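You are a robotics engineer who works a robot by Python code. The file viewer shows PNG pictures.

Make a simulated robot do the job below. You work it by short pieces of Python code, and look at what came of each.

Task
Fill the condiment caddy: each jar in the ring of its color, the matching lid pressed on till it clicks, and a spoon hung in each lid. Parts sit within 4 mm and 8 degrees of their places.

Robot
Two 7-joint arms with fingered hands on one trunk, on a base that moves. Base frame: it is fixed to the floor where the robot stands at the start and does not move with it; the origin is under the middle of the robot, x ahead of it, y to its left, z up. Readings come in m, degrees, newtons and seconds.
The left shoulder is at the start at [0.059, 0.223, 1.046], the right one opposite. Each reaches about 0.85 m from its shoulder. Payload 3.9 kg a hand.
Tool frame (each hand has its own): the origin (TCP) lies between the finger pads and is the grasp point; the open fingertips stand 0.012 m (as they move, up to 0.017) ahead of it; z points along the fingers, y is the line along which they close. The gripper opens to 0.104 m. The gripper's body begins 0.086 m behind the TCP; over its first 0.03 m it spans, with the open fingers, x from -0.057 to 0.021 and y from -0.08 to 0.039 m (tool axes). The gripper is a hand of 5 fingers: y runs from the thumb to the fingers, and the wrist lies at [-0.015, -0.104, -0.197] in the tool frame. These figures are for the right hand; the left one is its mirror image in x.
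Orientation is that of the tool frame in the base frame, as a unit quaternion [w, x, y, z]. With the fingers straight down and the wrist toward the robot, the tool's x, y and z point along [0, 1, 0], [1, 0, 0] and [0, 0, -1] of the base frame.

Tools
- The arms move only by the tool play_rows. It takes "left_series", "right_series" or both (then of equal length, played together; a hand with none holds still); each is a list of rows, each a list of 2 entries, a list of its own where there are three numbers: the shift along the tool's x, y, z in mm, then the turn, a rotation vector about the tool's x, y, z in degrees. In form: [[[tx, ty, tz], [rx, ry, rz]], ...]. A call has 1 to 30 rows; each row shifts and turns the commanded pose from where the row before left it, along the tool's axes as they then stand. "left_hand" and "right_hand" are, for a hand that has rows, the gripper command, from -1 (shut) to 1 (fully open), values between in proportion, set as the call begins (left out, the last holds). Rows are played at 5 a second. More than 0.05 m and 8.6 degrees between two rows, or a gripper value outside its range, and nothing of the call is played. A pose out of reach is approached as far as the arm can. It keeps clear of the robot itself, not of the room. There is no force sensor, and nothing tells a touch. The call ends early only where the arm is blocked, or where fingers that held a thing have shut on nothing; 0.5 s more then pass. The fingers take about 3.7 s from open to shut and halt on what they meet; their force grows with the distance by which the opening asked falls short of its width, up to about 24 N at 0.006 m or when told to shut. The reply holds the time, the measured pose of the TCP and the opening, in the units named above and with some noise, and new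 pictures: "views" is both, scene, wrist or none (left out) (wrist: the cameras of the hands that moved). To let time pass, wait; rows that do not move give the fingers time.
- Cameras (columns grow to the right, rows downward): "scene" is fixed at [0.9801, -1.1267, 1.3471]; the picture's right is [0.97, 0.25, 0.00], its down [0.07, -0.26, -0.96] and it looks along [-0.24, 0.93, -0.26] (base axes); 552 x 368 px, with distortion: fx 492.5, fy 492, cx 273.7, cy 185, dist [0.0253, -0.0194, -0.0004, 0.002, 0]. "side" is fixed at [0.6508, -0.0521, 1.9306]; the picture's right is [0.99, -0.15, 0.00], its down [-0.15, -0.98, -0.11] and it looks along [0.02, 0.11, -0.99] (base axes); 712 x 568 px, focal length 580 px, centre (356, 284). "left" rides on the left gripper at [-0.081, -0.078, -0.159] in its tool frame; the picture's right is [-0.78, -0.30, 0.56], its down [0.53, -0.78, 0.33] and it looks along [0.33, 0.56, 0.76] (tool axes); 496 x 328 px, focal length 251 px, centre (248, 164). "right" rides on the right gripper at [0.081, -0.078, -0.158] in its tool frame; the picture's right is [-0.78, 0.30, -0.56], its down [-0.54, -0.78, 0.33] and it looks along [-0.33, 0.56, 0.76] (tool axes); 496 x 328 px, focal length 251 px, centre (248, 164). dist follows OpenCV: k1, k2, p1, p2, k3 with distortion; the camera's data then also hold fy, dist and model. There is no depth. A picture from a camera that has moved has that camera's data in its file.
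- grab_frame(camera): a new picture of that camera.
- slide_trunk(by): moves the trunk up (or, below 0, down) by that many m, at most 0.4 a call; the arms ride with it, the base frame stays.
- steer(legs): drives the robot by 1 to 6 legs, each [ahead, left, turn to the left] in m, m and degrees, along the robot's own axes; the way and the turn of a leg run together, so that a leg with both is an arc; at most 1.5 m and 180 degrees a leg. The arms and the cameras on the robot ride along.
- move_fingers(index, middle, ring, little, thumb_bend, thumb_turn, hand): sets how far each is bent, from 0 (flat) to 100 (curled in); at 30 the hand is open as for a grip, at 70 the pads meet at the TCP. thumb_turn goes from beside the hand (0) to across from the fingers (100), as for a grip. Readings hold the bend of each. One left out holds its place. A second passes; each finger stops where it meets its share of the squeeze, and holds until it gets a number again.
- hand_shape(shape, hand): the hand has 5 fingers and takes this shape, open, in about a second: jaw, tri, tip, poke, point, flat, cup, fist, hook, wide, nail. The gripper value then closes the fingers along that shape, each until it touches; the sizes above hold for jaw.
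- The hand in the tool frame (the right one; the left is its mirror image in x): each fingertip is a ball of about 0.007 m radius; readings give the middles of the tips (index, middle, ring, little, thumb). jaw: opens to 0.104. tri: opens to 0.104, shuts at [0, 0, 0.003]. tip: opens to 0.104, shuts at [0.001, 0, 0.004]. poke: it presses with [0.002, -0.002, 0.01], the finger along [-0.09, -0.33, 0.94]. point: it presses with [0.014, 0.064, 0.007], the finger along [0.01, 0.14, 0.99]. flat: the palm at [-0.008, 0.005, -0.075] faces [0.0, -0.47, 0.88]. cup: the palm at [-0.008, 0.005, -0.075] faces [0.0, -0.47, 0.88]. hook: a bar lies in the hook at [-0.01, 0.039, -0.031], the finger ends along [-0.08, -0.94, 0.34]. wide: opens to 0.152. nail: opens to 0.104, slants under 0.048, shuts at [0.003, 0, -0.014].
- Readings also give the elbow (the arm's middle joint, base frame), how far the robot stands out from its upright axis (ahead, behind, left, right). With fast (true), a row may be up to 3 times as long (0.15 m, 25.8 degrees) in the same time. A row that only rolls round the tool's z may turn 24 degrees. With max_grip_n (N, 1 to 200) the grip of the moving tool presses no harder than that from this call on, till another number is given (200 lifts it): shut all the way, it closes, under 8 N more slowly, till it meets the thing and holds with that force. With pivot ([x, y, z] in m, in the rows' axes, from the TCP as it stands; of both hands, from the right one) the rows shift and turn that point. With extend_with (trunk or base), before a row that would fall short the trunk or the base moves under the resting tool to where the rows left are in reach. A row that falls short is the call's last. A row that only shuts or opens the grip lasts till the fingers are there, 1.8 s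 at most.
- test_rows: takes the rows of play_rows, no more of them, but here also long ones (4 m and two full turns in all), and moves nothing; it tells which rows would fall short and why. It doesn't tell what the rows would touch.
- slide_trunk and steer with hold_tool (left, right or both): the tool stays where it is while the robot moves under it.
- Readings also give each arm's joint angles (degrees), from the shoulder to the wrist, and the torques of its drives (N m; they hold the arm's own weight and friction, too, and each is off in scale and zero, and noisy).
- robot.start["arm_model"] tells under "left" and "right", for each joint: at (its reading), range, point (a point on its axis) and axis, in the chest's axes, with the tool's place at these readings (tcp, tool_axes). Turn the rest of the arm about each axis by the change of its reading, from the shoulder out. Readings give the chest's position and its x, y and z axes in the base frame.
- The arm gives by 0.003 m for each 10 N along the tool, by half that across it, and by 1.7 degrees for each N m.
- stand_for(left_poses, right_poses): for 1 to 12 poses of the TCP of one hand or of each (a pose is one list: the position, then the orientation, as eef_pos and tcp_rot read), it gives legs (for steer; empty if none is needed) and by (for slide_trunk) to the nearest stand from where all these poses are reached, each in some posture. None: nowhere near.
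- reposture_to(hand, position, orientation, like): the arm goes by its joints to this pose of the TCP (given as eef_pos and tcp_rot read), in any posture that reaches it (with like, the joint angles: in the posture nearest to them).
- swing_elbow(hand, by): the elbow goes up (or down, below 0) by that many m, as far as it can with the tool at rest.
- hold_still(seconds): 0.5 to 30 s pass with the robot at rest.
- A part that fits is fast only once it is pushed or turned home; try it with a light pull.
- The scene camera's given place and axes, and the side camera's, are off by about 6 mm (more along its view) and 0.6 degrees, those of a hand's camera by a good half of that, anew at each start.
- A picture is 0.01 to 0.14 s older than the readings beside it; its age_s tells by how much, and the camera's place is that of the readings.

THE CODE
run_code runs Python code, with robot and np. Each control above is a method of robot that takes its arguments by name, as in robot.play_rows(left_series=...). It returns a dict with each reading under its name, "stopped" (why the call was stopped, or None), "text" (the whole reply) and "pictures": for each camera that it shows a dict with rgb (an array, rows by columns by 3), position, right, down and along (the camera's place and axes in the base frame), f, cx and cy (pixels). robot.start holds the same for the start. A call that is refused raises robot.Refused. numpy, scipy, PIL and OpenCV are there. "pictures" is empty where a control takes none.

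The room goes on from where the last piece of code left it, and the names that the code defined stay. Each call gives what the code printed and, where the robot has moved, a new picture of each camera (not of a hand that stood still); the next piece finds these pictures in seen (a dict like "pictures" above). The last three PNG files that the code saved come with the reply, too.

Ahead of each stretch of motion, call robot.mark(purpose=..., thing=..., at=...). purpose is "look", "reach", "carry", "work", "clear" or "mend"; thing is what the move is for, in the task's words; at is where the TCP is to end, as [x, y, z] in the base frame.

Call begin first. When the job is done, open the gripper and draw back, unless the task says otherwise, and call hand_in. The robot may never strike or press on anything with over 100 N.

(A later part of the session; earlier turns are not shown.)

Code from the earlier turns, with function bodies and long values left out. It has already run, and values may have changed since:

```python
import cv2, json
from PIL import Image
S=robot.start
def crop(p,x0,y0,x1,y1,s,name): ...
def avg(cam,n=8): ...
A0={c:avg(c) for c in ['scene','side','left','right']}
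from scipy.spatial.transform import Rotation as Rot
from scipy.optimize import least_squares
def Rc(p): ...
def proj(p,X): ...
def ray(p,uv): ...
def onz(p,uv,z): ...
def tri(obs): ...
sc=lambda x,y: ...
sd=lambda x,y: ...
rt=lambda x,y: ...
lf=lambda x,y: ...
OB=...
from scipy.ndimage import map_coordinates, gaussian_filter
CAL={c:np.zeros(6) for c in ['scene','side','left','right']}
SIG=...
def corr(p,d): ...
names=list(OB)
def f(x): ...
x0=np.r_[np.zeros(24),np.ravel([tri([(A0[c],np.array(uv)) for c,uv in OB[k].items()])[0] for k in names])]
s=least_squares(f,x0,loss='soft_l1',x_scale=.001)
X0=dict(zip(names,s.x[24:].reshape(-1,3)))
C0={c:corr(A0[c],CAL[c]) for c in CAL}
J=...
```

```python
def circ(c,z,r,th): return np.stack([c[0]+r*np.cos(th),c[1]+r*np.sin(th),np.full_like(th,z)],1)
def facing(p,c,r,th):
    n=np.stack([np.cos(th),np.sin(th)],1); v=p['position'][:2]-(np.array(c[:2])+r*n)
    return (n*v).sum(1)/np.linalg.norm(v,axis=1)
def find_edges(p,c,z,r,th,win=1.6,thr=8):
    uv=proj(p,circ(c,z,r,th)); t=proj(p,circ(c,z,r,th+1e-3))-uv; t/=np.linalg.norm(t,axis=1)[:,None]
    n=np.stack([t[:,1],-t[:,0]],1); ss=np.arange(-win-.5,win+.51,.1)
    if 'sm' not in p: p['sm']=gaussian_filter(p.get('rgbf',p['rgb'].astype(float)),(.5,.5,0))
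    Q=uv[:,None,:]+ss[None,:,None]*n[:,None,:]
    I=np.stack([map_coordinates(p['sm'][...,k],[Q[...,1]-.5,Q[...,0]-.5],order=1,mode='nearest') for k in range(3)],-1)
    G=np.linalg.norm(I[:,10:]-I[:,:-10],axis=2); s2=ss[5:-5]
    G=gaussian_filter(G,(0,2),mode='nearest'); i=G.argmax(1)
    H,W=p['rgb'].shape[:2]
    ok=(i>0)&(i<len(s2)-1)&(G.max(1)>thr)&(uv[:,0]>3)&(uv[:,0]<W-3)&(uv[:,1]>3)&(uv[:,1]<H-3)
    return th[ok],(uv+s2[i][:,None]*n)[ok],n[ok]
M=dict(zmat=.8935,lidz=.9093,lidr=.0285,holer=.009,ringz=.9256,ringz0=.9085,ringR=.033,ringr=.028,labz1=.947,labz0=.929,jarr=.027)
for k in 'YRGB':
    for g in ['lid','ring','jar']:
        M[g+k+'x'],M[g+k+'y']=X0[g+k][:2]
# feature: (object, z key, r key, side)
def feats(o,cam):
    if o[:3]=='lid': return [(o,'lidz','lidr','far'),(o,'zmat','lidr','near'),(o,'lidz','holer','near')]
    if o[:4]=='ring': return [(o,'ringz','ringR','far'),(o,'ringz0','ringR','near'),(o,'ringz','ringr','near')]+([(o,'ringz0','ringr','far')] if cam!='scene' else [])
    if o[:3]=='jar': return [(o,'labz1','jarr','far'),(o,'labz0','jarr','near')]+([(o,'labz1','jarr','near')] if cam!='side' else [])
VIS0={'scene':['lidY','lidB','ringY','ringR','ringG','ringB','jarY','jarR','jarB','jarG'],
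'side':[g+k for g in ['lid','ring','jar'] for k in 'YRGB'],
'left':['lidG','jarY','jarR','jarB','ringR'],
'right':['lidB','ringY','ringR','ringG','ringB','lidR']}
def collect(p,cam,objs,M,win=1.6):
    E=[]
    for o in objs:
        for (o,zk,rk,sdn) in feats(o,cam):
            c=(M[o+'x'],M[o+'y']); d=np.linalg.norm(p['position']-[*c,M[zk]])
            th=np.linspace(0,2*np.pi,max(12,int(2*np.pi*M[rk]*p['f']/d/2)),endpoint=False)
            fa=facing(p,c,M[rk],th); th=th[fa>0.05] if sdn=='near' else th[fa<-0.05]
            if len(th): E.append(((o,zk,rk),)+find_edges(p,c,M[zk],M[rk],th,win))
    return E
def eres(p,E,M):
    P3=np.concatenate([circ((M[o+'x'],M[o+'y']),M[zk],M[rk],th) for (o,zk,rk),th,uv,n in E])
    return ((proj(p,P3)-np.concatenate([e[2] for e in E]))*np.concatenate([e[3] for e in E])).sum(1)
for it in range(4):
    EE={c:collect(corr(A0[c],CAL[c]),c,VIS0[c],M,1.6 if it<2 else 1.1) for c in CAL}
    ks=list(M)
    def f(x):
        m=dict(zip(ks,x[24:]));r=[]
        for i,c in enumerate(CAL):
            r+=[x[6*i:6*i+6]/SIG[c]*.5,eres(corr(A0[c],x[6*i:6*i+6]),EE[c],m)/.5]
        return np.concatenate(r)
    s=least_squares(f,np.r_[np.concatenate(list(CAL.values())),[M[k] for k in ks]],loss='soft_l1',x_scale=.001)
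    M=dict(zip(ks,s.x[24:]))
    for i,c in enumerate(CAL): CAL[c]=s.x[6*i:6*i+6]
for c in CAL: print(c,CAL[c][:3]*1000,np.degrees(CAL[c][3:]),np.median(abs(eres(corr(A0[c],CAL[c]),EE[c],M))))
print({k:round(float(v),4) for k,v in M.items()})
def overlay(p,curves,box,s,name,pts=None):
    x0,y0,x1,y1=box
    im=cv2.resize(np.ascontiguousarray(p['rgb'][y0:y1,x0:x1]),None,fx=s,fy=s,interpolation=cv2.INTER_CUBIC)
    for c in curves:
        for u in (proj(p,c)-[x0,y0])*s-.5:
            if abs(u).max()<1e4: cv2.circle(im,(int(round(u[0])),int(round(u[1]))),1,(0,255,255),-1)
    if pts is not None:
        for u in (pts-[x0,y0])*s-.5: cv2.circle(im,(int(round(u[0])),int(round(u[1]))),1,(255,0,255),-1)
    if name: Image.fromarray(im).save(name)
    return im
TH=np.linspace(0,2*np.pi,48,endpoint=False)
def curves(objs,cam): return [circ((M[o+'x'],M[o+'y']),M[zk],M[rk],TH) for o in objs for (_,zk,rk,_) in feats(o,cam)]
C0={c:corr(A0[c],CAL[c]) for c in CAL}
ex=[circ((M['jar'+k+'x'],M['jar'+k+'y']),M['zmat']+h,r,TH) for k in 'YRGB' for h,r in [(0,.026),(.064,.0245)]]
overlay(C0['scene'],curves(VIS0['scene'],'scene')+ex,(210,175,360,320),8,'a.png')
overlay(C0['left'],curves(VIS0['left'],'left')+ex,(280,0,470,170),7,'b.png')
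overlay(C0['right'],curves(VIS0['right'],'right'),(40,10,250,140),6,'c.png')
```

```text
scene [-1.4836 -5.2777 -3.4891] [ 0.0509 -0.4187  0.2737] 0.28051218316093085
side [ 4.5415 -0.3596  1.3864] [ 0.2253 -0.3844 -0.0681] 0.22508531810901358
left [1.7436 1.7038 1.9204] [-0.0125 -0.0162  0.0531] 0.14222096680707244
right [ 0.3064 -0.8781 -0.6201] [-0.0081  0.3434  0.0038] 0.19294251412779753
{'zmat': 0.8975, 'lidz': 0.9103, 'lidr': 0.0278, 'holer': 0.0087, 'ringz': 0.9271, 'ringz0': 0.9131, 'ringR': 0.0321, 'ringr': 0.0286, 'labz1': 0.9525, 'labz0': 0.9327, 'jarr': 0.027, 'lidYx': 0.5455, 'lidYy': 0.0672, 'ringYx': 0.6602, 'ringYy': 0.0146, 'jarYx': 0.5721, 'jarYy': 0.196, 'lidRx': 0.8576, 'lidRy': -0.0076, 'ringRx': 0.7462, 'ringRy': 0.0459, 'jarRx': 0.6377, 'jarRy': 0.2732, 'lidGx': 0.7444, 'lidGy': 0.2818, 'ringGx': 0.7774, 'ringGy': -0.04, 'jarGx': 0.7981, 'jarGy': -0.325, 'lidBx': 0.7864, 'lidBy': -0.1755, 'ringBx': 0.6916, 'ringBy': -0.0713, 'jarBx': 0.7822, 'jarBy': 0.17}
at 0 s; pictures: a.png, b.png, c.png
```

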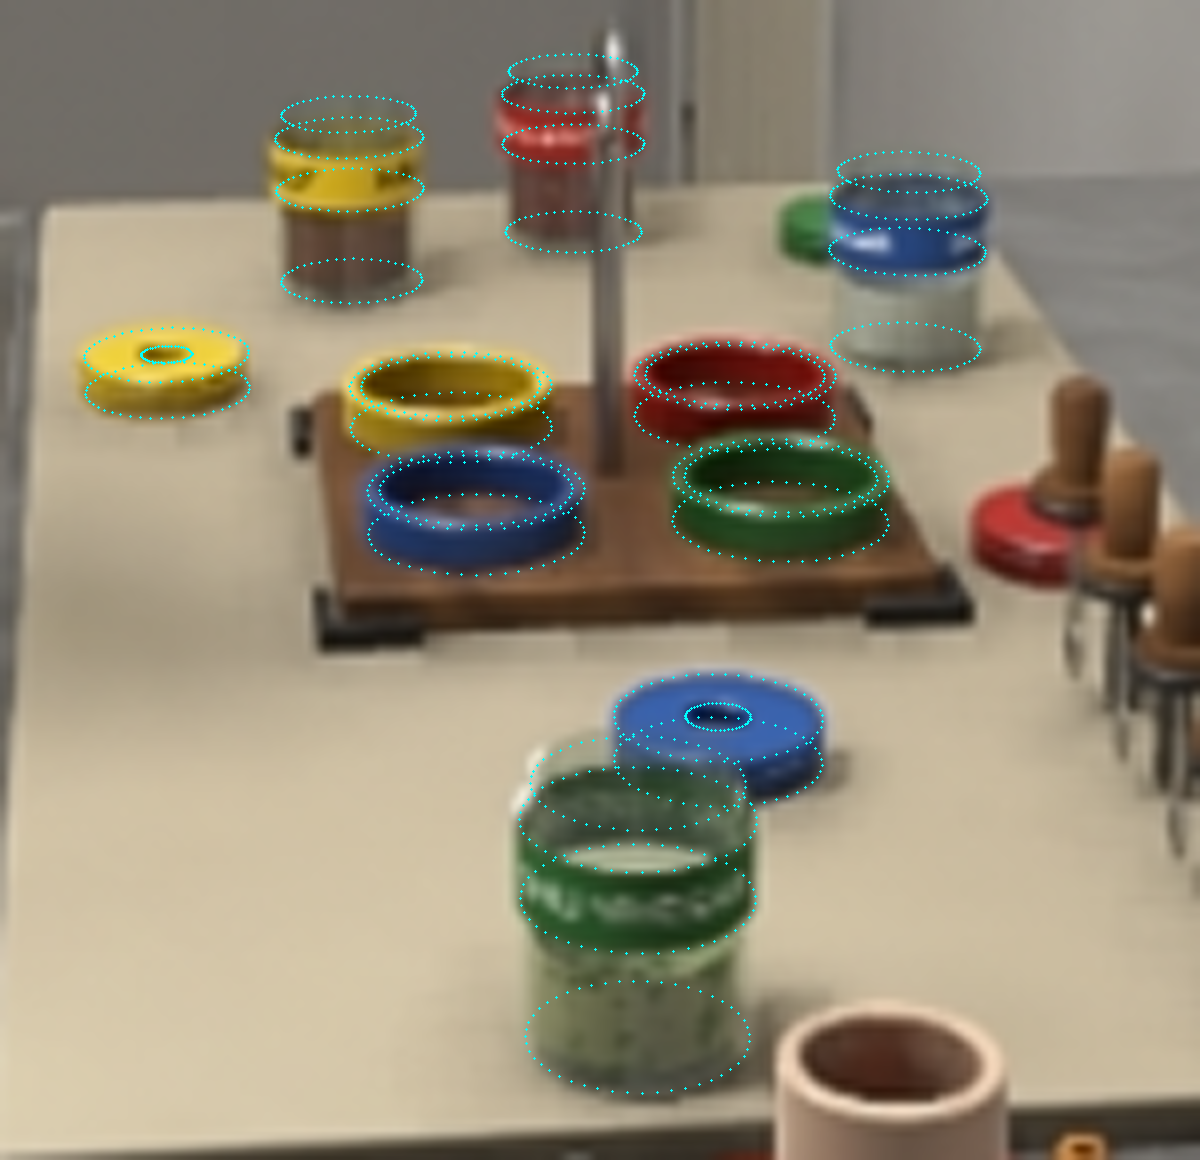

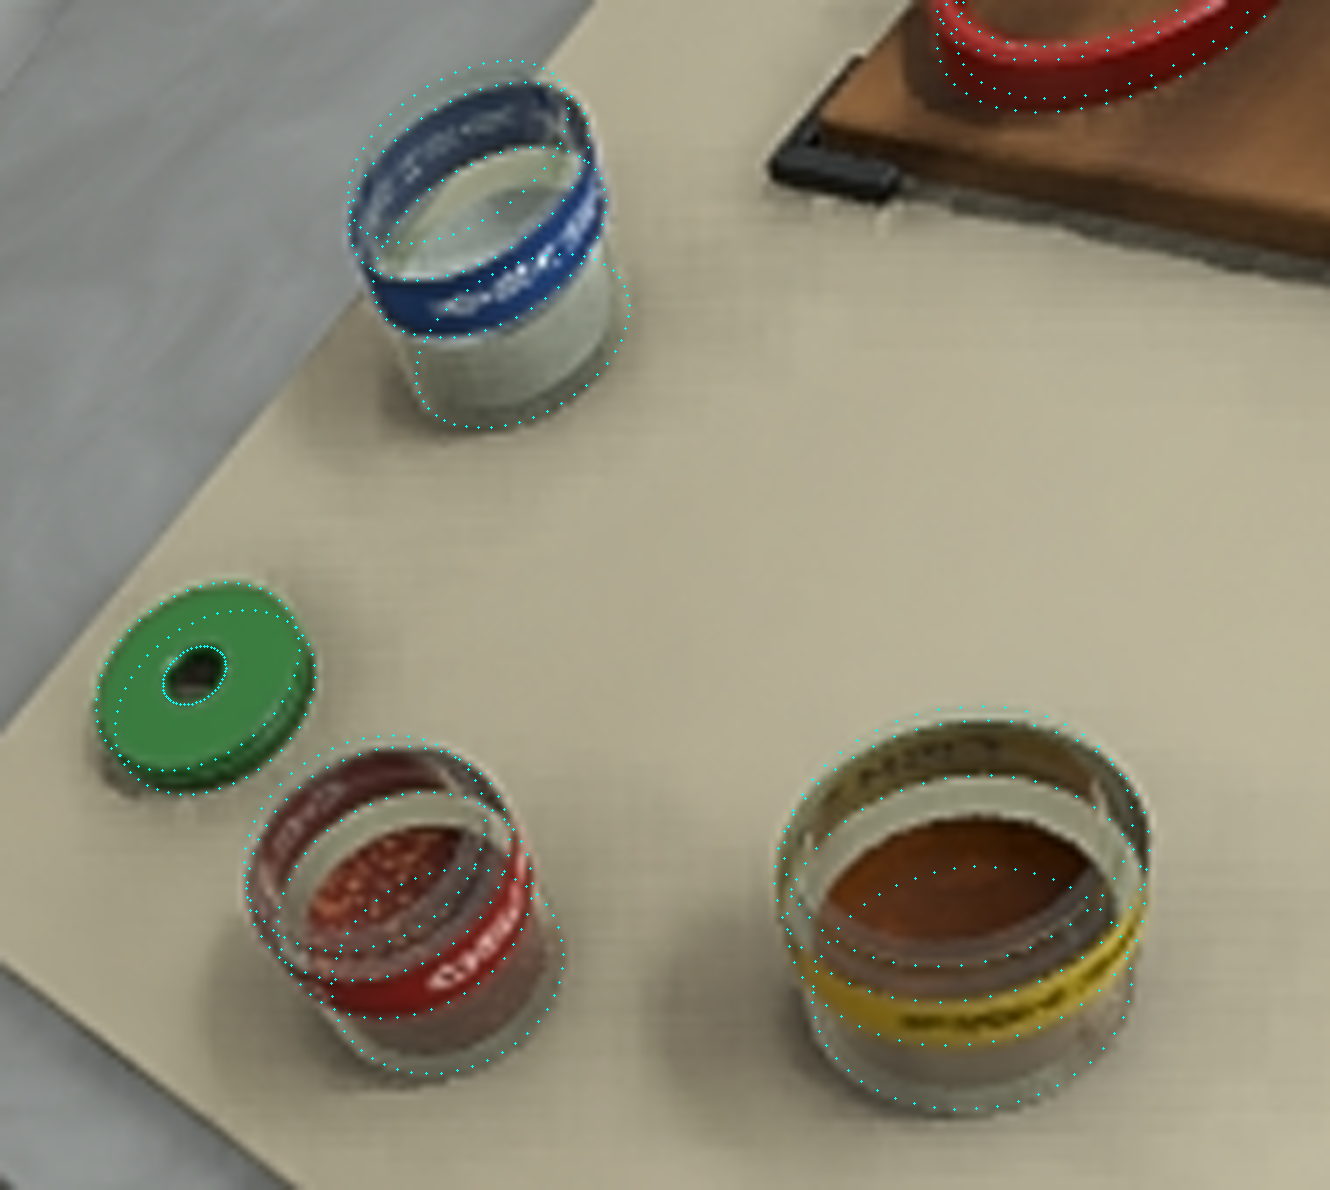

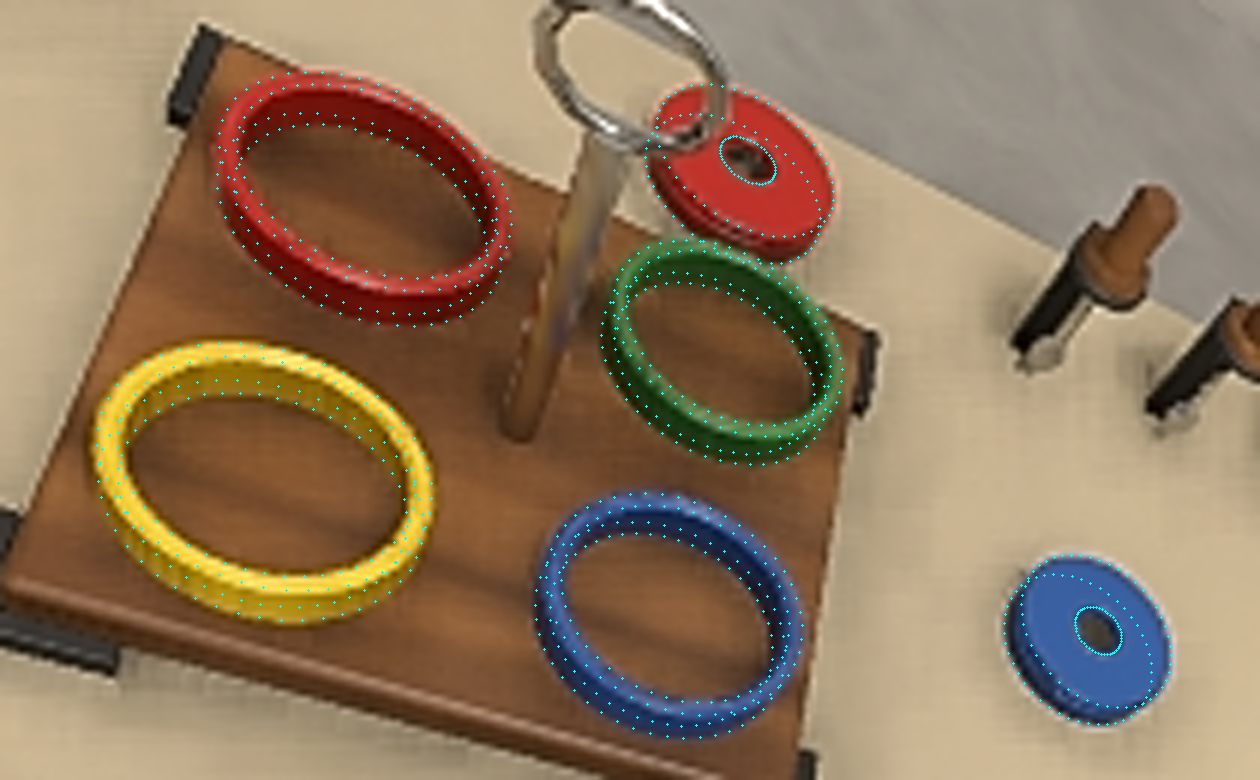

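```python
crop(A0['side'],0,180,360,568,3,'a.png')
crop(A0['right'],0,150,400,328,3,'b.png')
crop(A0['scene'],0,20,300,368,3,'c.png')
for z in [0.05,.15,.25]:
    print(z,[onz(C0['side'],uv,z)[:2] for uv in [(231,360),(140,275),(130,452),(46,365)]])
CC=np.mean([[M['ring'+k+'x'],M['ring'+k+'y']] for k in 'YRGB'],0)
PH=np.radians(20); U=np.array([np.cos(PH),np.sin(PH)]); V=np.array([-np.sin(PH),np.cos(PH)])
tuv=lambda p:np.array([(np.array(p[:2])-CC)@U,(np.array(p[:2])-CC)@V])
print('edge',[tuv(onz(C0['side'],uv,.885)) for uv in [(199,181),(320,418),(395,560)]])
print('front',[tuv(onz(C0['right'],uv,.885)) for uv in [(0,186),(240,224)]])
def Rtool(psi):
    a=PH+np.radians(psi); y=np.array([np.cos(a),np.sin(a),0]); z=np.array([0,0,-1.]); return np.array([np.cross(y,z),y,z]).T
def q_of(R): q=Rot.from_matrix(R).as_quat(); return [q[3],q[0],q[1],q[2]]
def R_of(q): return Rot.from_quat([q[1],q[2],q[3],q[0]]).as_matrix()
AM=S['arm_model']
def fk(h,q):
    m=AM[h];R=np.eye(3);t=np.zeros(3);pts=[]
    for i in range(7):
        p=np.array(m['point'][i]);a=np.array(m['axis'][i]);a=a/np.linalg.norm(a)
        pts.append(R@p+t)
        Ri=Rot.from_rotvec(a*np.radians(q[i]-m['at'][i])).as_matrix()
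        t=t+R@(p-Ri@p);R=R@Ri
    return R@np.array(m['tcp'])+t,R@np.array(m['tool_axes']).T,np.array(pts)
def ik(h,p,R,chp,chR,q0):
    pc=chR.T@(p-chp);Rr=chR.T@R;lo,hi=np.array(AM[h]['range']).T
    def f(q):
        a,b,_=fk(h,q);return np.r_[(a-pc)*1000,Rot.from_matrix(b@Rr.T).as_rotvec()*300,(q-q0)*.01]
    s=least_squares(f,np.clip(q0,lo+.1,hi-.1),bounds=(lo,hi))
    return s.x,np.linalg.norm(s.fun[:6]),fk(h,s.x)[2]@chR.T+chp
xy=lambda o:np.array([M[o+'x'],M[o+'y']])
for i in range(4): M['sp%dx'%(i+1)],M['sp%dy'%(i+1)],M['spz']=tri([(C0[c],np.array(uv)) for c,uv in OB['sp%d'%(i+1)].items()])[0]
PL={'left':[('jarY',.955,-10),('ringY',.97,10),('jarR',.955,-40),('ringR',.97,-45),('lidY',.915,-10),('ringY',.985,10),('lidG',.915,-60),('ringG',.985,-90),('lidR',.915,-85),('ringR',.985,-60)],
'right':[('jarG',.955,20),('ringG',.97,45),('jarB',.955,45),('ringB',.97,-10),('lidB',.915,0),('ringB',.985,-10),('sp1',.985,80),('ringR',1.1,80),('ringR',1.0,80),('sp2',.985,45),('ringY',1.1,45),('ringY',1.0,45),('sp4',.985,30),('sp4',1.07,30)]}
for (bu,bv,dz) in [(-.50,.03,.17)]:
    b=CC+bu*U+bv*V; print('base',b)
    Rz=Rot.from_euler('z',PH).as_matrix(); chp=np.r_[b,0]+Rz@(np.array(S['chest position'])+[0,0,dz]); chR=Rz@np.array(S['chest axes']).T
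    for h in PL:
        q=np.array(S[h+'_joint angles'])
        for o,z,psi in PL[h]:
            q,e,pts=ik(h,np.r_[xy(o),z],Rtool(psi),chp,chR,q)
            print(h,o,psi,np.round(q),round(e,1),'elbow',tuv(pts[3]).round(2),pts[3][2].round(2),'ext',np.linalg.norm(pts[5]-pts[1]).round(3))
r=robot.stand_for(**{h+'_poses':[list(map(float,list(xy(o))+[z]+q_of(Rtool(psi)))) for o,z,psi in PL[h]][:12] for h in PL}); print(r['text'])
```

```text
0.05 [array([ 0.24  , -0.0258]), array([-0.0219,  0.2918]), array([-0.112 , -0.2662]), array([-0.3528,  0.045 ])]
0.15 [array([ 0.2621, -0.0272]), array([0.0141, 0.2735]), array([-0.0712, -0.2548]), array([-0.2991,  0.0399])]
0.25 [array([ 0.2842, -0.0286]), array([0.0502, 0.2552]), array([-0.0304, -0.2434]), array([-0.2455,  0.0347])]
edge [array([-0.1881,  0.3988]), array([-0.1925, -0.0882]), array([-0.1912, -0.361 ])]
front [array([-0.1871,  0.0964]), array([-0.1933, -0.2372])]
base [ 0.2388 -0.1555]
left jarY -10 [ 53.  63. -51. 134.  43. -78.  54.] 0.0 elbow [-0.32  0.54] 1.11 ext 0.282
left ringY 10 [  69.   16.  -69.  118.   26. -115.   84.] 0.0 elbow [-0.16  0.32] 1.06 ext 0.361
left jarR -40 [ 50.  57. -35. 105.  72. -68.  -7.] 0.0 elbow [-0.31  0.52] 1.08 ext 0.415
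left ringR -45 [ 65.  22. -51.  98.  50. -79.  12.] 0.0 elbow [-0.18  0.36] 1.05 ext 0.443
left lidY -10 [  35.   34.  -51.  142.   15. -102.   54.] 0.0 elbow [-0.31  0.42] 0.97 ext 0.244
left ringY 10 [  73.   16.  -70.  118.   31. -115.   87.] 0.0 elbow [-0.15  0.33] 1.08 ext 0.359
left lidG -60 [ 62.  33. -35.  67.  75. -77. -46.] 0.0 elbow [-0.21  0.42] 1.06 ext 0.548
left ringG -90 [ 73.   4. -48.  70.  72. -84. -39.] 0.0 elbow [-0.14  0.26] 1.08 ext 0.538
left lidR -85 [ 79.  -7. -47.  32.  72. -73. -60.] 0.0 elbow [-0.13  0.2 ] 1.11 ext 0.617
left ringR -60 [ 62.  15. -39.  94.  55. -86. -10.] 0.0 elbow [-0.18  0.33] 1.03 ext 0.461
right jarG 20 [  80.   84.  -80.  116. -108.   46. -162.] 0.0 elbow [-0.39 -0.52] 1.2 ext 0.366
right ringG 45 [  88.   39.  -83.  101. -111.   56. -160.] 0.0 elbow [-0.18 -0.39] 1.16 ext 0.43
right jarB 45 [  90.    1.  -85.   60. -111.   53. -163.] 0.0 elbow [-0.12 -0.18] 1.16 ext 0.566
right ringB -10 [  80.   30.  -80.  124. -141.  105.  -87.] 0.0 elbow [-0.16 -0.34] 1.12 ext 0.33
right lidB 0 [  76.   55.  -81.  118. -142.   71. -111.] 0.0 elbow [-0.25 -0.45] 1.14 ext 0.359
right ringB -10 [  83.   30.  -79.  125. -138.  105.  -86.] 0.0 elbow [-0.16 -0.34] 1.13 ext 0.328
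right sp1 80 [ 116.   27. -147.   61. -164.  -51. -104.] 81.3 elbow [-0.15 -0.33] 1.28 ext 0.562
right ringR 80 [ 142.    6. -147.   83. -164.  -38.  -77.] 28.5 elbow [-0.19 -0.22] 1.42 ext 0.497
right ringR 80 [ 131.    7. -147.   85. -164.  -27.  -85.] 24.0 elbow [-0.15 -0.22] 1.37 ext 0.491
right sp2 45 [ 123.   41. -147.   88. -164.  -11.  -92.] 82.6 elbow [-0.2 -0.4] 1.3 ext 0.483
right ringY 45 [ 141.   23. -121.  115.  -88.   36. -131.] 0.0 elbow [-0.2 -0.3] 1.41 ext 0.374
right ringY 45 [ 126.   22. -122.  117. -115.   37. -114.] 0.0 elbow [-0.16 -0.3 ] 1.34 ext 0.366
right sp4 30 [ 117.   59. -121.   92.  -90.   36. -172.] 37.9 elbow [-0.26 -0.47] 1.26 ext 0.468
right sp4 30 [ 117.   61. -105.   92.  -90.   52. -172.] 44.2 elbow [-0.27 -0.47] 1.26 ext 0.465
legs: [[0.3, -0.075, 0.0], [0.0, 0.0, 15.0]]
by: 0.2
at 0 s; pictures: scene, side, a.png, b.png, c.png
```

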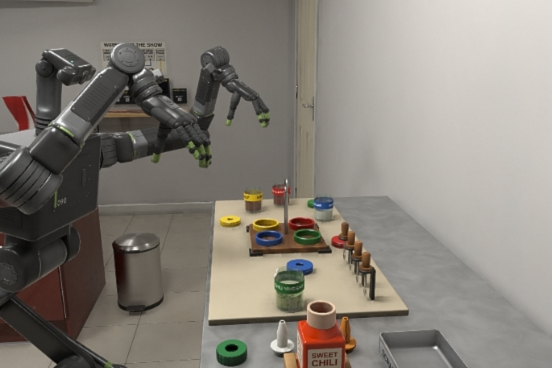

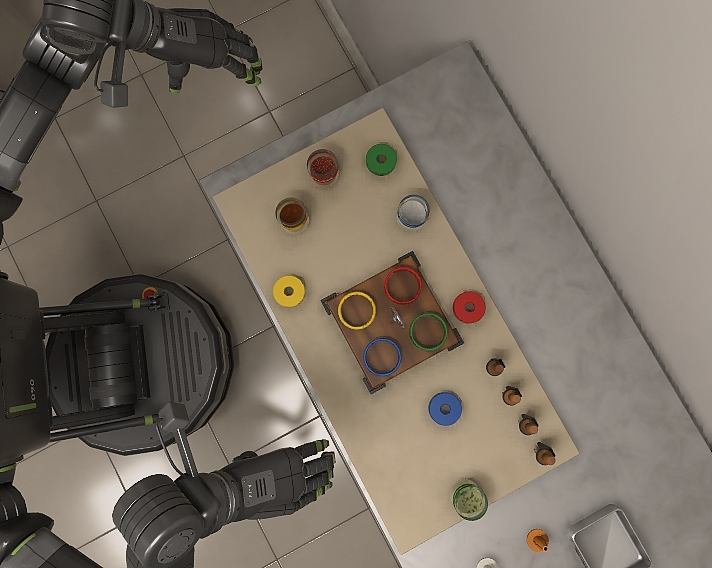

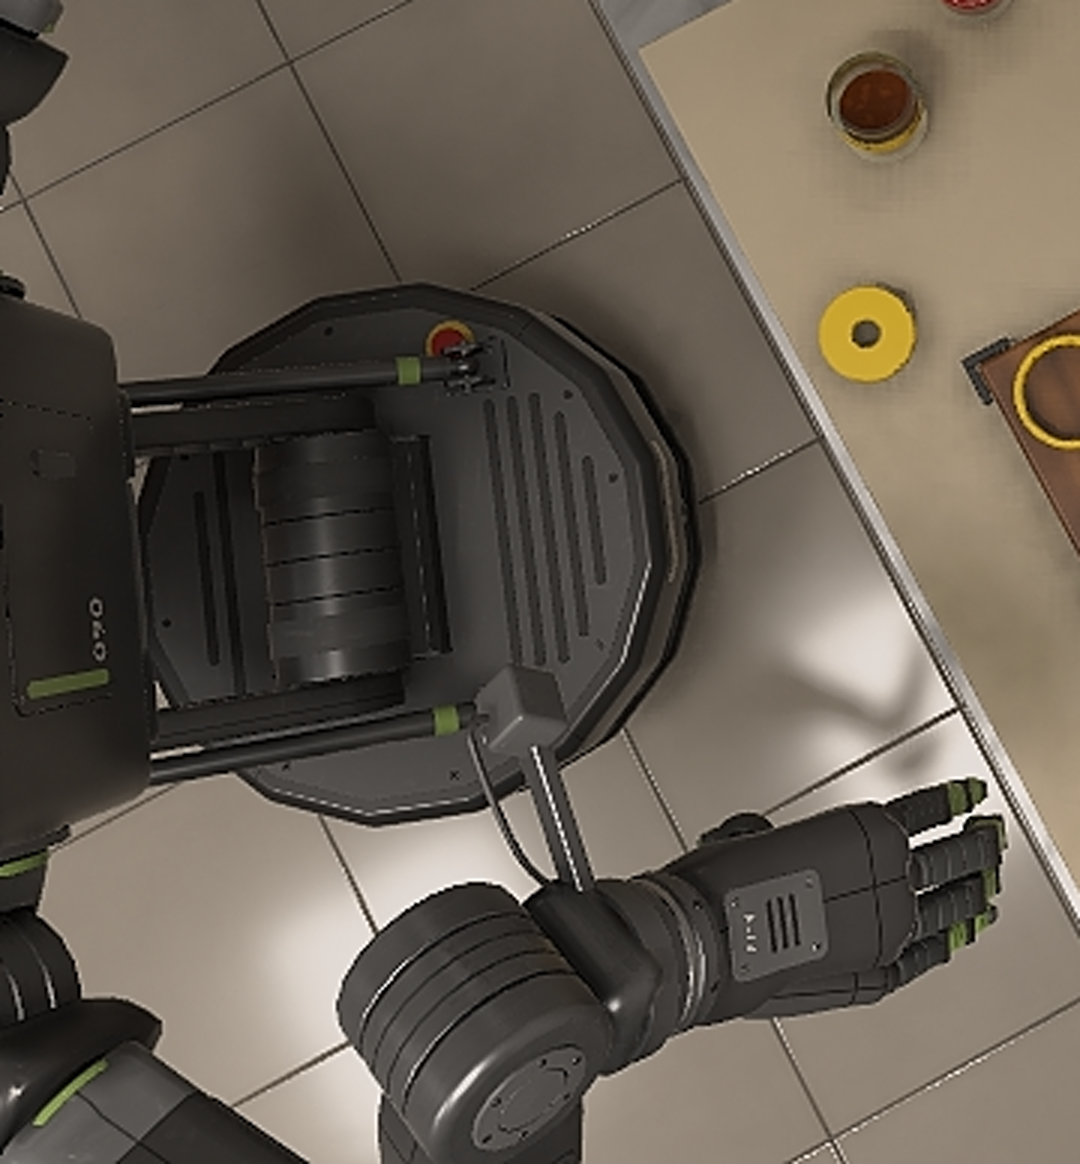

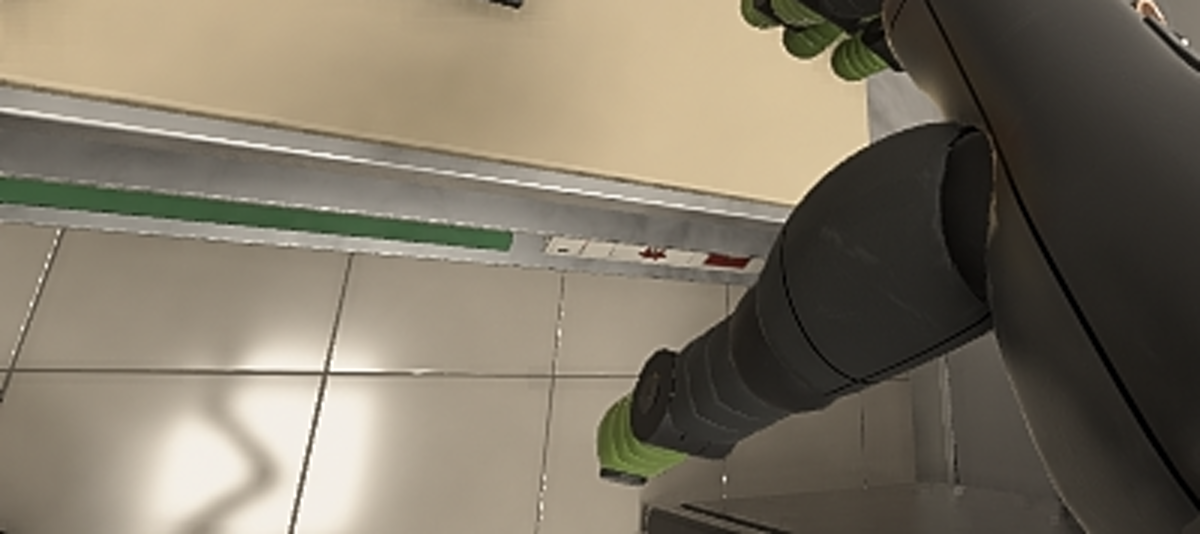

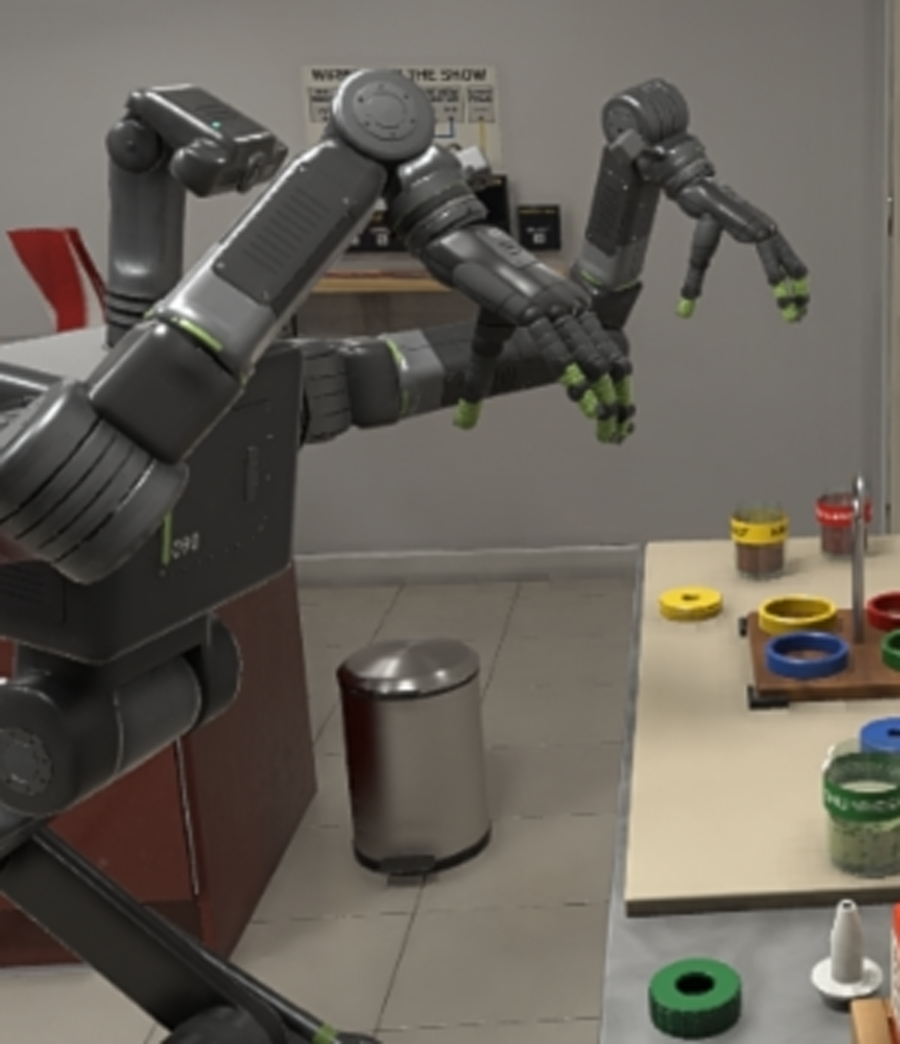

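```python
robot.mark(purpose="reach",thing="red jar",at=[float(M['jarRx']),float(M['jarRy']),0.955])
r=robot.slide_trunk(by=0.2,hold_tool='both'); print(r['text']); ST=r
```

```text
time: 3.5
left_eef_pos: [0.5043, 0.3613, 1.1246]
left_tcp_rot: [0.0, 0.707, 0.707, -0.001]
left_grip_width: 0.1036
left_shape: jaw
left_bend: [30.0, 30.0, 30.0, 30.0, 30.0, 97.0]
left_fingertips: [[-0.0059, 0.0578, 0.0027], [0.0117, 0.0588, 0.0038], [0.0286, 0.0603, 0.0003], [0.0436, 0.0574, -0.0187], [-0.0001, -0.0589, 0.0013]]
left_joint angles: [61.8, 63.3, -40.4, 103.7, 63.3, -83.9, 29.9]
left_joint torques: [13.58, 3.18, 7.55, 2.16, -0.36, 0.73, 0.02]
left_elbow: [0.1604, 0.5083, 1.1935]
right_eef_pos: [0.5288, -0.1807, 1.1188]
right_tcp_rot: [0.0, 0.707, 0.707, -0.002]
right_grip_width: 0.1038
right_shape: jaw
right_bend: [30.0, 30.0, 30.0, 30.0, 30.0, 97.0]
right_fingertips: [[0.0058, 0.0571, 0.003], [-0.011, 0.0594, 0.0048], [-0.0281, 0.0582, -0.0007], [-0.0428, 0.0574, -0.0186], [-0.0005, -0.058, 0.0019]]
right_joint angles: [81.7, 43.4, -67.6, 104.6, -123.2, 87.3, -124.5]
right_joint torques: [15.91, 0.47, 5.72, 0.77, -0.67, -0.1, -0.14]
right_elbow: [0.2585, -0.434, 1.2285]
trunk travel left (down, up): [-0.371, 0.02]
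robot x, y, heading: [0.0016, 0.0017, -0.2]
stands out: [0.604, 0.318, 0.588, 0.509]
chest position: [-0.028, 0.0, 1.2556]
chest axes: [[1.0, 0.0, -0.0037], [0.0, 1.0, -0.0007], [0.0037, 0.0007, 1.0]]
at 4 s; pictures: scene, side
```

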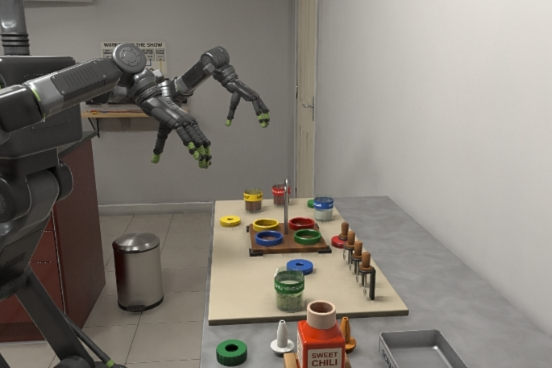

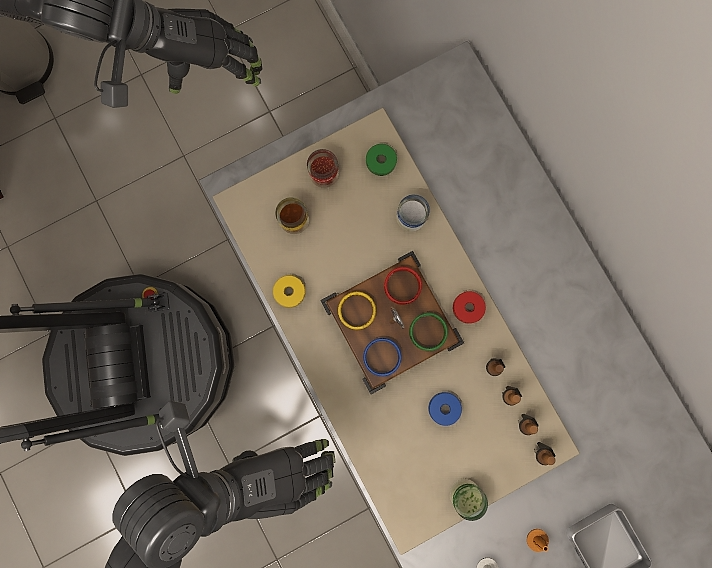

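```python
for z in [0.1,.2,.3,.5]: print('shelf',z,[tuv(onz(C0['right'],uv,z)) for uv in [(0,225),(240,244)]])
def chest_at(bu,bv,hd):
    b=CC+bu*U+bv*V;Rz=Rot.from_euler('z',PH+np.radians(hd)).as_matrix()
    return np.r_[b,0]+Rz@np.array([-.028,0,1.2556]),Rz
def iksw(h,p,R,chp,chR,q0,j3):
    pc=chR.T@(p-chp);Rr=chR.T@R
    def f(q):
        a,b,_=fk(h,q);return np.r_[(a-pc)*1000,Rot.from_matrix(b@Rr.T).as_rotvec()*300,(q[2]-j3)]
    s=least_squares(f,q0,method='lm');return s.x,np.linalg.norm(s.fun),fk(h,s.x)[2]@chR.T+chp
def wrist_branch(h,q,sgn):
    q=q.copy()
    if np.sign(q[5])!=sgn: q[4]+=180;q[6]+=180;q[5]*=-1
    return (q+180)%360-180
PL={'left':[('jarR',.955,-30),('ringR',.97,-45),('jarY',.955,0),('ringY',.97,20),('ringY',1.03,20),('lidY',.915,-20),('lidG',.915,-60),('ringG',.985,-90),('lidR',.915,-60)],
'right':[('jarG',.955,10),('ringG',.97,30),('jarB',.955,40),('ringB',.97,-20),('ringB',1.07,-20),('lidB',.915,-10),('sp1',.985,10),('ringR',1.08,5),('ringR',1.0,5),('sp2',.985,30),('ringY',1.08,55),('ringY',1.0,55),('sp4',.985,0),('sp4',1.07,0)]}
chp,chR=chest_at(-.485,0,0)
for h in PL:
    for o,z,psi in PL[h]:
        out=[]
        for j3 in [-45,-70,-95]:
            q,e,pts=iksw(h,np.r_[xy(o),z],Rtool(psi),chp,chR,np.array(ST[h+'_joint angles']),j3)
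            q=wrist_branch(h,q,1 if h=='right' else -1)
            out.append(str(np.round(q).astype(int))+' ez%.2f'%pts[3][2]+(' FAIL' if e>1 else ''))
        print(h[0],o,z,psi,'ext%.3f'%np.linalg.norm(pts[5]-pts[1]),*out)
```

```text
shelf 0.1 [array([-0.1328,  0.2244]), array([-0.1261, -0.7353])]
shelf 0.2 [array([-0.1453,  0.2064]), array([-0.1392, -0.672 ])]
shelf 0.3 [array([-0.1578,  0.1884]), array([-0.1522, -0.6087])]
shelf 0.5 [array([-0.1827,  0.1523]), array([-0.1783, -0.482 ])]
l jarR 0.955 -30 ext0.449 [ 43  57 -45  97  68 -59  -1] ez1.13 [ 61  63 -70  97  75 -48   3] ez1.18 [ 80  64 -95  97  80 -39   6] ez1.23
l ringR 0.97 -45 ext0.476 [ 50  20 -45  90  49 -75   1] ez1.07 [ 65  29 -70  90  61 -60  12] ez1.14 [ 82  31 -95  90  72 -46  20] ez1.22
l jarY 0.955 0 ext0.324 [ 33  58 -45 126  35 -78  55] ez1.11 [ 54  64 -70 126  37 -70  65] ez1.17 [ 75  66 -95 126  38 -64  74] ez1.22
l ringY 0.97 20 ext0.392 [  34    5  -45  111   -6 -115   59] ez0.99 [  56   19  -70  111   23 -111   89] ez1.09 [ 79  22 -95 111  43 -98 109] ez1.20
l ringY 1.03 20 ext0.383 [  43    5  -45  113    1 -124   60] ez1.03 [  66   19  -70  113   34 -115   92] ez1.14 [ 90  22 -95 113  53 -99 110] ez1.25
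l lidY 0.915 -20 ext0.288 [ 21  43 -45 133  23 -81  41] ez1.03 [ 42  52 -70 133  26 -73  58] ez1.10 [ 64  54 -95 133  26 -67  72] ez1.16
l lidG 0.915 -60 ext0.597 [ 60  30 -45  45  84 -70 -61] ez1.12 [ 68  35 -70  45 105 -61 -62] ez1.16 [ 77  36 -95  45 126 -54 -66] ez1.19
l ringG 0.985 -90 ext0.565 [ 61   3 -45  60  71 -83 -50] ez1.11 [ 72  10 -70  60  93 -69 -48] ez1.16 [ 85  12 -95  60 117 -56 -52] ez1.22
l lidR 0.915 -60 ext0.610 [ 63  -3 -45  38  59 -61 -37] ez1.12 [ 69   1 -70  38  82 -53 -33] ez1.15 [ 77   2 -95  38 107 -44 -34] ez1.18
r jarG 0.955 10 ext0.381 [  36   68  -45  113 -128   58 -147] ez1.15 [  56   72  -70  113 -126   52 -141] ez1.20 [  77   73  -95  113 -126   46 -136] ez1.23
r ringG 0.97 30 ext0.461 [  48   18  -45   94 -144   79 -162] ez1.05 [  64   28  -70   94 -131   66 -147] ez1.13 [  82   30  -95   94 -123   52 -135] ez1.21
r jarB 0.955 40 ext0.613 [  65  -17  -45   35 -146   58  179] ez1.14 [  72  -13  -70   35 -123   52 -173] ez1.17 [  80  -12  -95   35 -100   44 -169] ez1.20
r ringB 0.97 -20 ext0.393 [  34    5  -45  110  174  115 -121] ez0.99 [  56   19  -70  110 -157  111  -91] ez1.09 [  79   21  -95  110 -137   98  -71] ez1.20
r ringB 1.07 -20 ext0.383 [  50    4  -45  113 -174  129 -118] ez1.06 [  73   19  -70  113 -139  117  -86] ez1.17 [  97   22  -95  113 -120   98  -70] ez1.29
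r lidB 0.915 -10 ext0.407 [  36   32  -45  107 -162   87 -124] ez1.03 [  54   41  -70  107 -152   80 -107] ez1.11 [  73   43  -95  107 -145   72  -94] ez1.18
r sp1 0.985 10 ext0.491 [  54   25  -45   85 -145   78 -152] ez1.09 [  68   34  -70   85 -132   67 -139] ez1.16 [  84   35  -95   85 -122   55 -129] ez1.23
r ringR 1.08 5 ext0.485 [  60   -3  -45   87 -163  103 -136] ez1.11 [  78    8  -70   87 -138   92 -117] ez1.19 [  97   11  -95   87 -119   76 -104] ez1.29
r ringR 1.0 5 ext0.489 [  49   -3  -45   86 -171   95 -138] ez1.05 [  67    8  -70   86 -148   87 -117] ez1.13 [  86   11  -95   86 -130   74 -102] ez1.23
r sp2 0.985 30 ext0.509 [  56   34  -45   80 -122   69  180] ez1.11 [  69   41  -70   80 -110   56 -174] ez1.17 [  85   43  -95   80  -99   44 -170] ez1.23
r ringY 1.08 55 ext0.421 [  57   10  -45  104 -129   94 -169] ez1.09 [  77   22  -70  104 -113   73 -157] ez1.19 [  97   24  -95  104 -102   53 -150] ez1.29
r ringY 1.0 55 ext0.424 [  45   10  -45  103 -138   88 -176] ez1.04 [  65   22  -70  103 -123   69 -160] ez1.13 [  85   24  -95  103 -114   51 -149] ez1.23
r sp4 0.985 0 ext0.497 [  54   44  -45   84 -134   70 -153] ez1.12 [  68   50  -70   84 -125   60 -144] ez1.18 [  84   52  -95   84 -117   51 -137] ez1.23
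r sp4 1.07 0 ext0.491 [  63   45  -45   85 -129   79 -153] ez1.16 [  78   51  -70   85 -118   69 -146] ez1.22 [  95   52  -95   85 -109   59 -141] ez1.27
at 4 s; pictures: none, as the robot has not moved
```

```python
b=CC-0.47*U+0.02*V; th=PH
d=Rot.from_euler('z',-th/2).as_matrix()[:2,:2]@b/(np.sin(th/2)/(th/2))
print(b,d)
r=robot.steer(legs=[[float(d[0]),float(d[1]),20.0]]); print(r['stopped'],r['text']); ST=r
A1={c:avg(c) for c in ['scene','side','left','right']}
crop(A1['left'],0,0,496,328,2,'a.png');crop(A1['right'],0,0,496,328,2,'b.png')
```

```text
[ 0.2704 -0.1547] [ 0.2406 -0.2003]
None time: 6.3
left_eef_pos: [0.6161, 0.3579, 1.124]
left_tcp_rot: [0.0, 0.573, 0.82, -0.001]
left_grip_width: 0.1036
left_shape: jaw
left_bend: [30.0, 30.0, 30.0, 30.0, 30.0, 97.0]
left_fingertips: [[-0.0059, 0.0578, 0.0027], [0.0117, 0.0588, 0.0038], [0.0286, 0.0603, 0.0003], [0.0436, 0.0574, -0.0187], [-0.0001, -0.0589, 0.0013]]
left_joint angles: [61.9, 63.2, -40.4, 103.7, 63.3, -84.0, 29.9]
left_joint torques: [12.58, 3.85, 7.64, 2.55, -0.39, 0.85, 0.08]
left_elbow: [0.2385, 0.381, 1.1941]
right_eef_pos: [0.8255, -0.1422, 1.1209]
right_tcp_rot: [0.0, 0.573, 0.819, -0.001]
right_grip_width: 0.1038
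right_shape: jaw
right_bend: [30.0, 30.0, 30.0, 30.0, 30.0, 97.0]
right_fingertips: [[0.0058, 0.0571, 0.003], [-0.011, 0.0594, 0.0048], [-0.0281, 0.0582, -0.0007], [-0.0428, 0.0574, -0.0186], [-0.0005, -0.058, 0.0019]]
right_joint angles: [81.8, 43.5, -67.5, 104.7, -123.1, 87.4, -124.6]
right_joint torques: [15.66, 0.8, 5.45, 1.01, -0.75, -0.16, -0.07]
right_elbow: [0.6615, -0.4673, 1.2275]
trunk travel left (down, up): [-0.371, 0.021]
robot x, y, heading: [0.2669, -0.1534, 19.9]
stands out: [0.604, 0.318, 0.587, 0.51]
chest position: [0.2417, -0.1636, 1.2562]
chest axes: [[0.9388, 0.3443, -0.0038], [-0.3443, 0.9389, -0.0007], [0.0033, 0.0019, 1.0]]
at 6 s; pictures: scene, right, left, side, a.png, b.png
```

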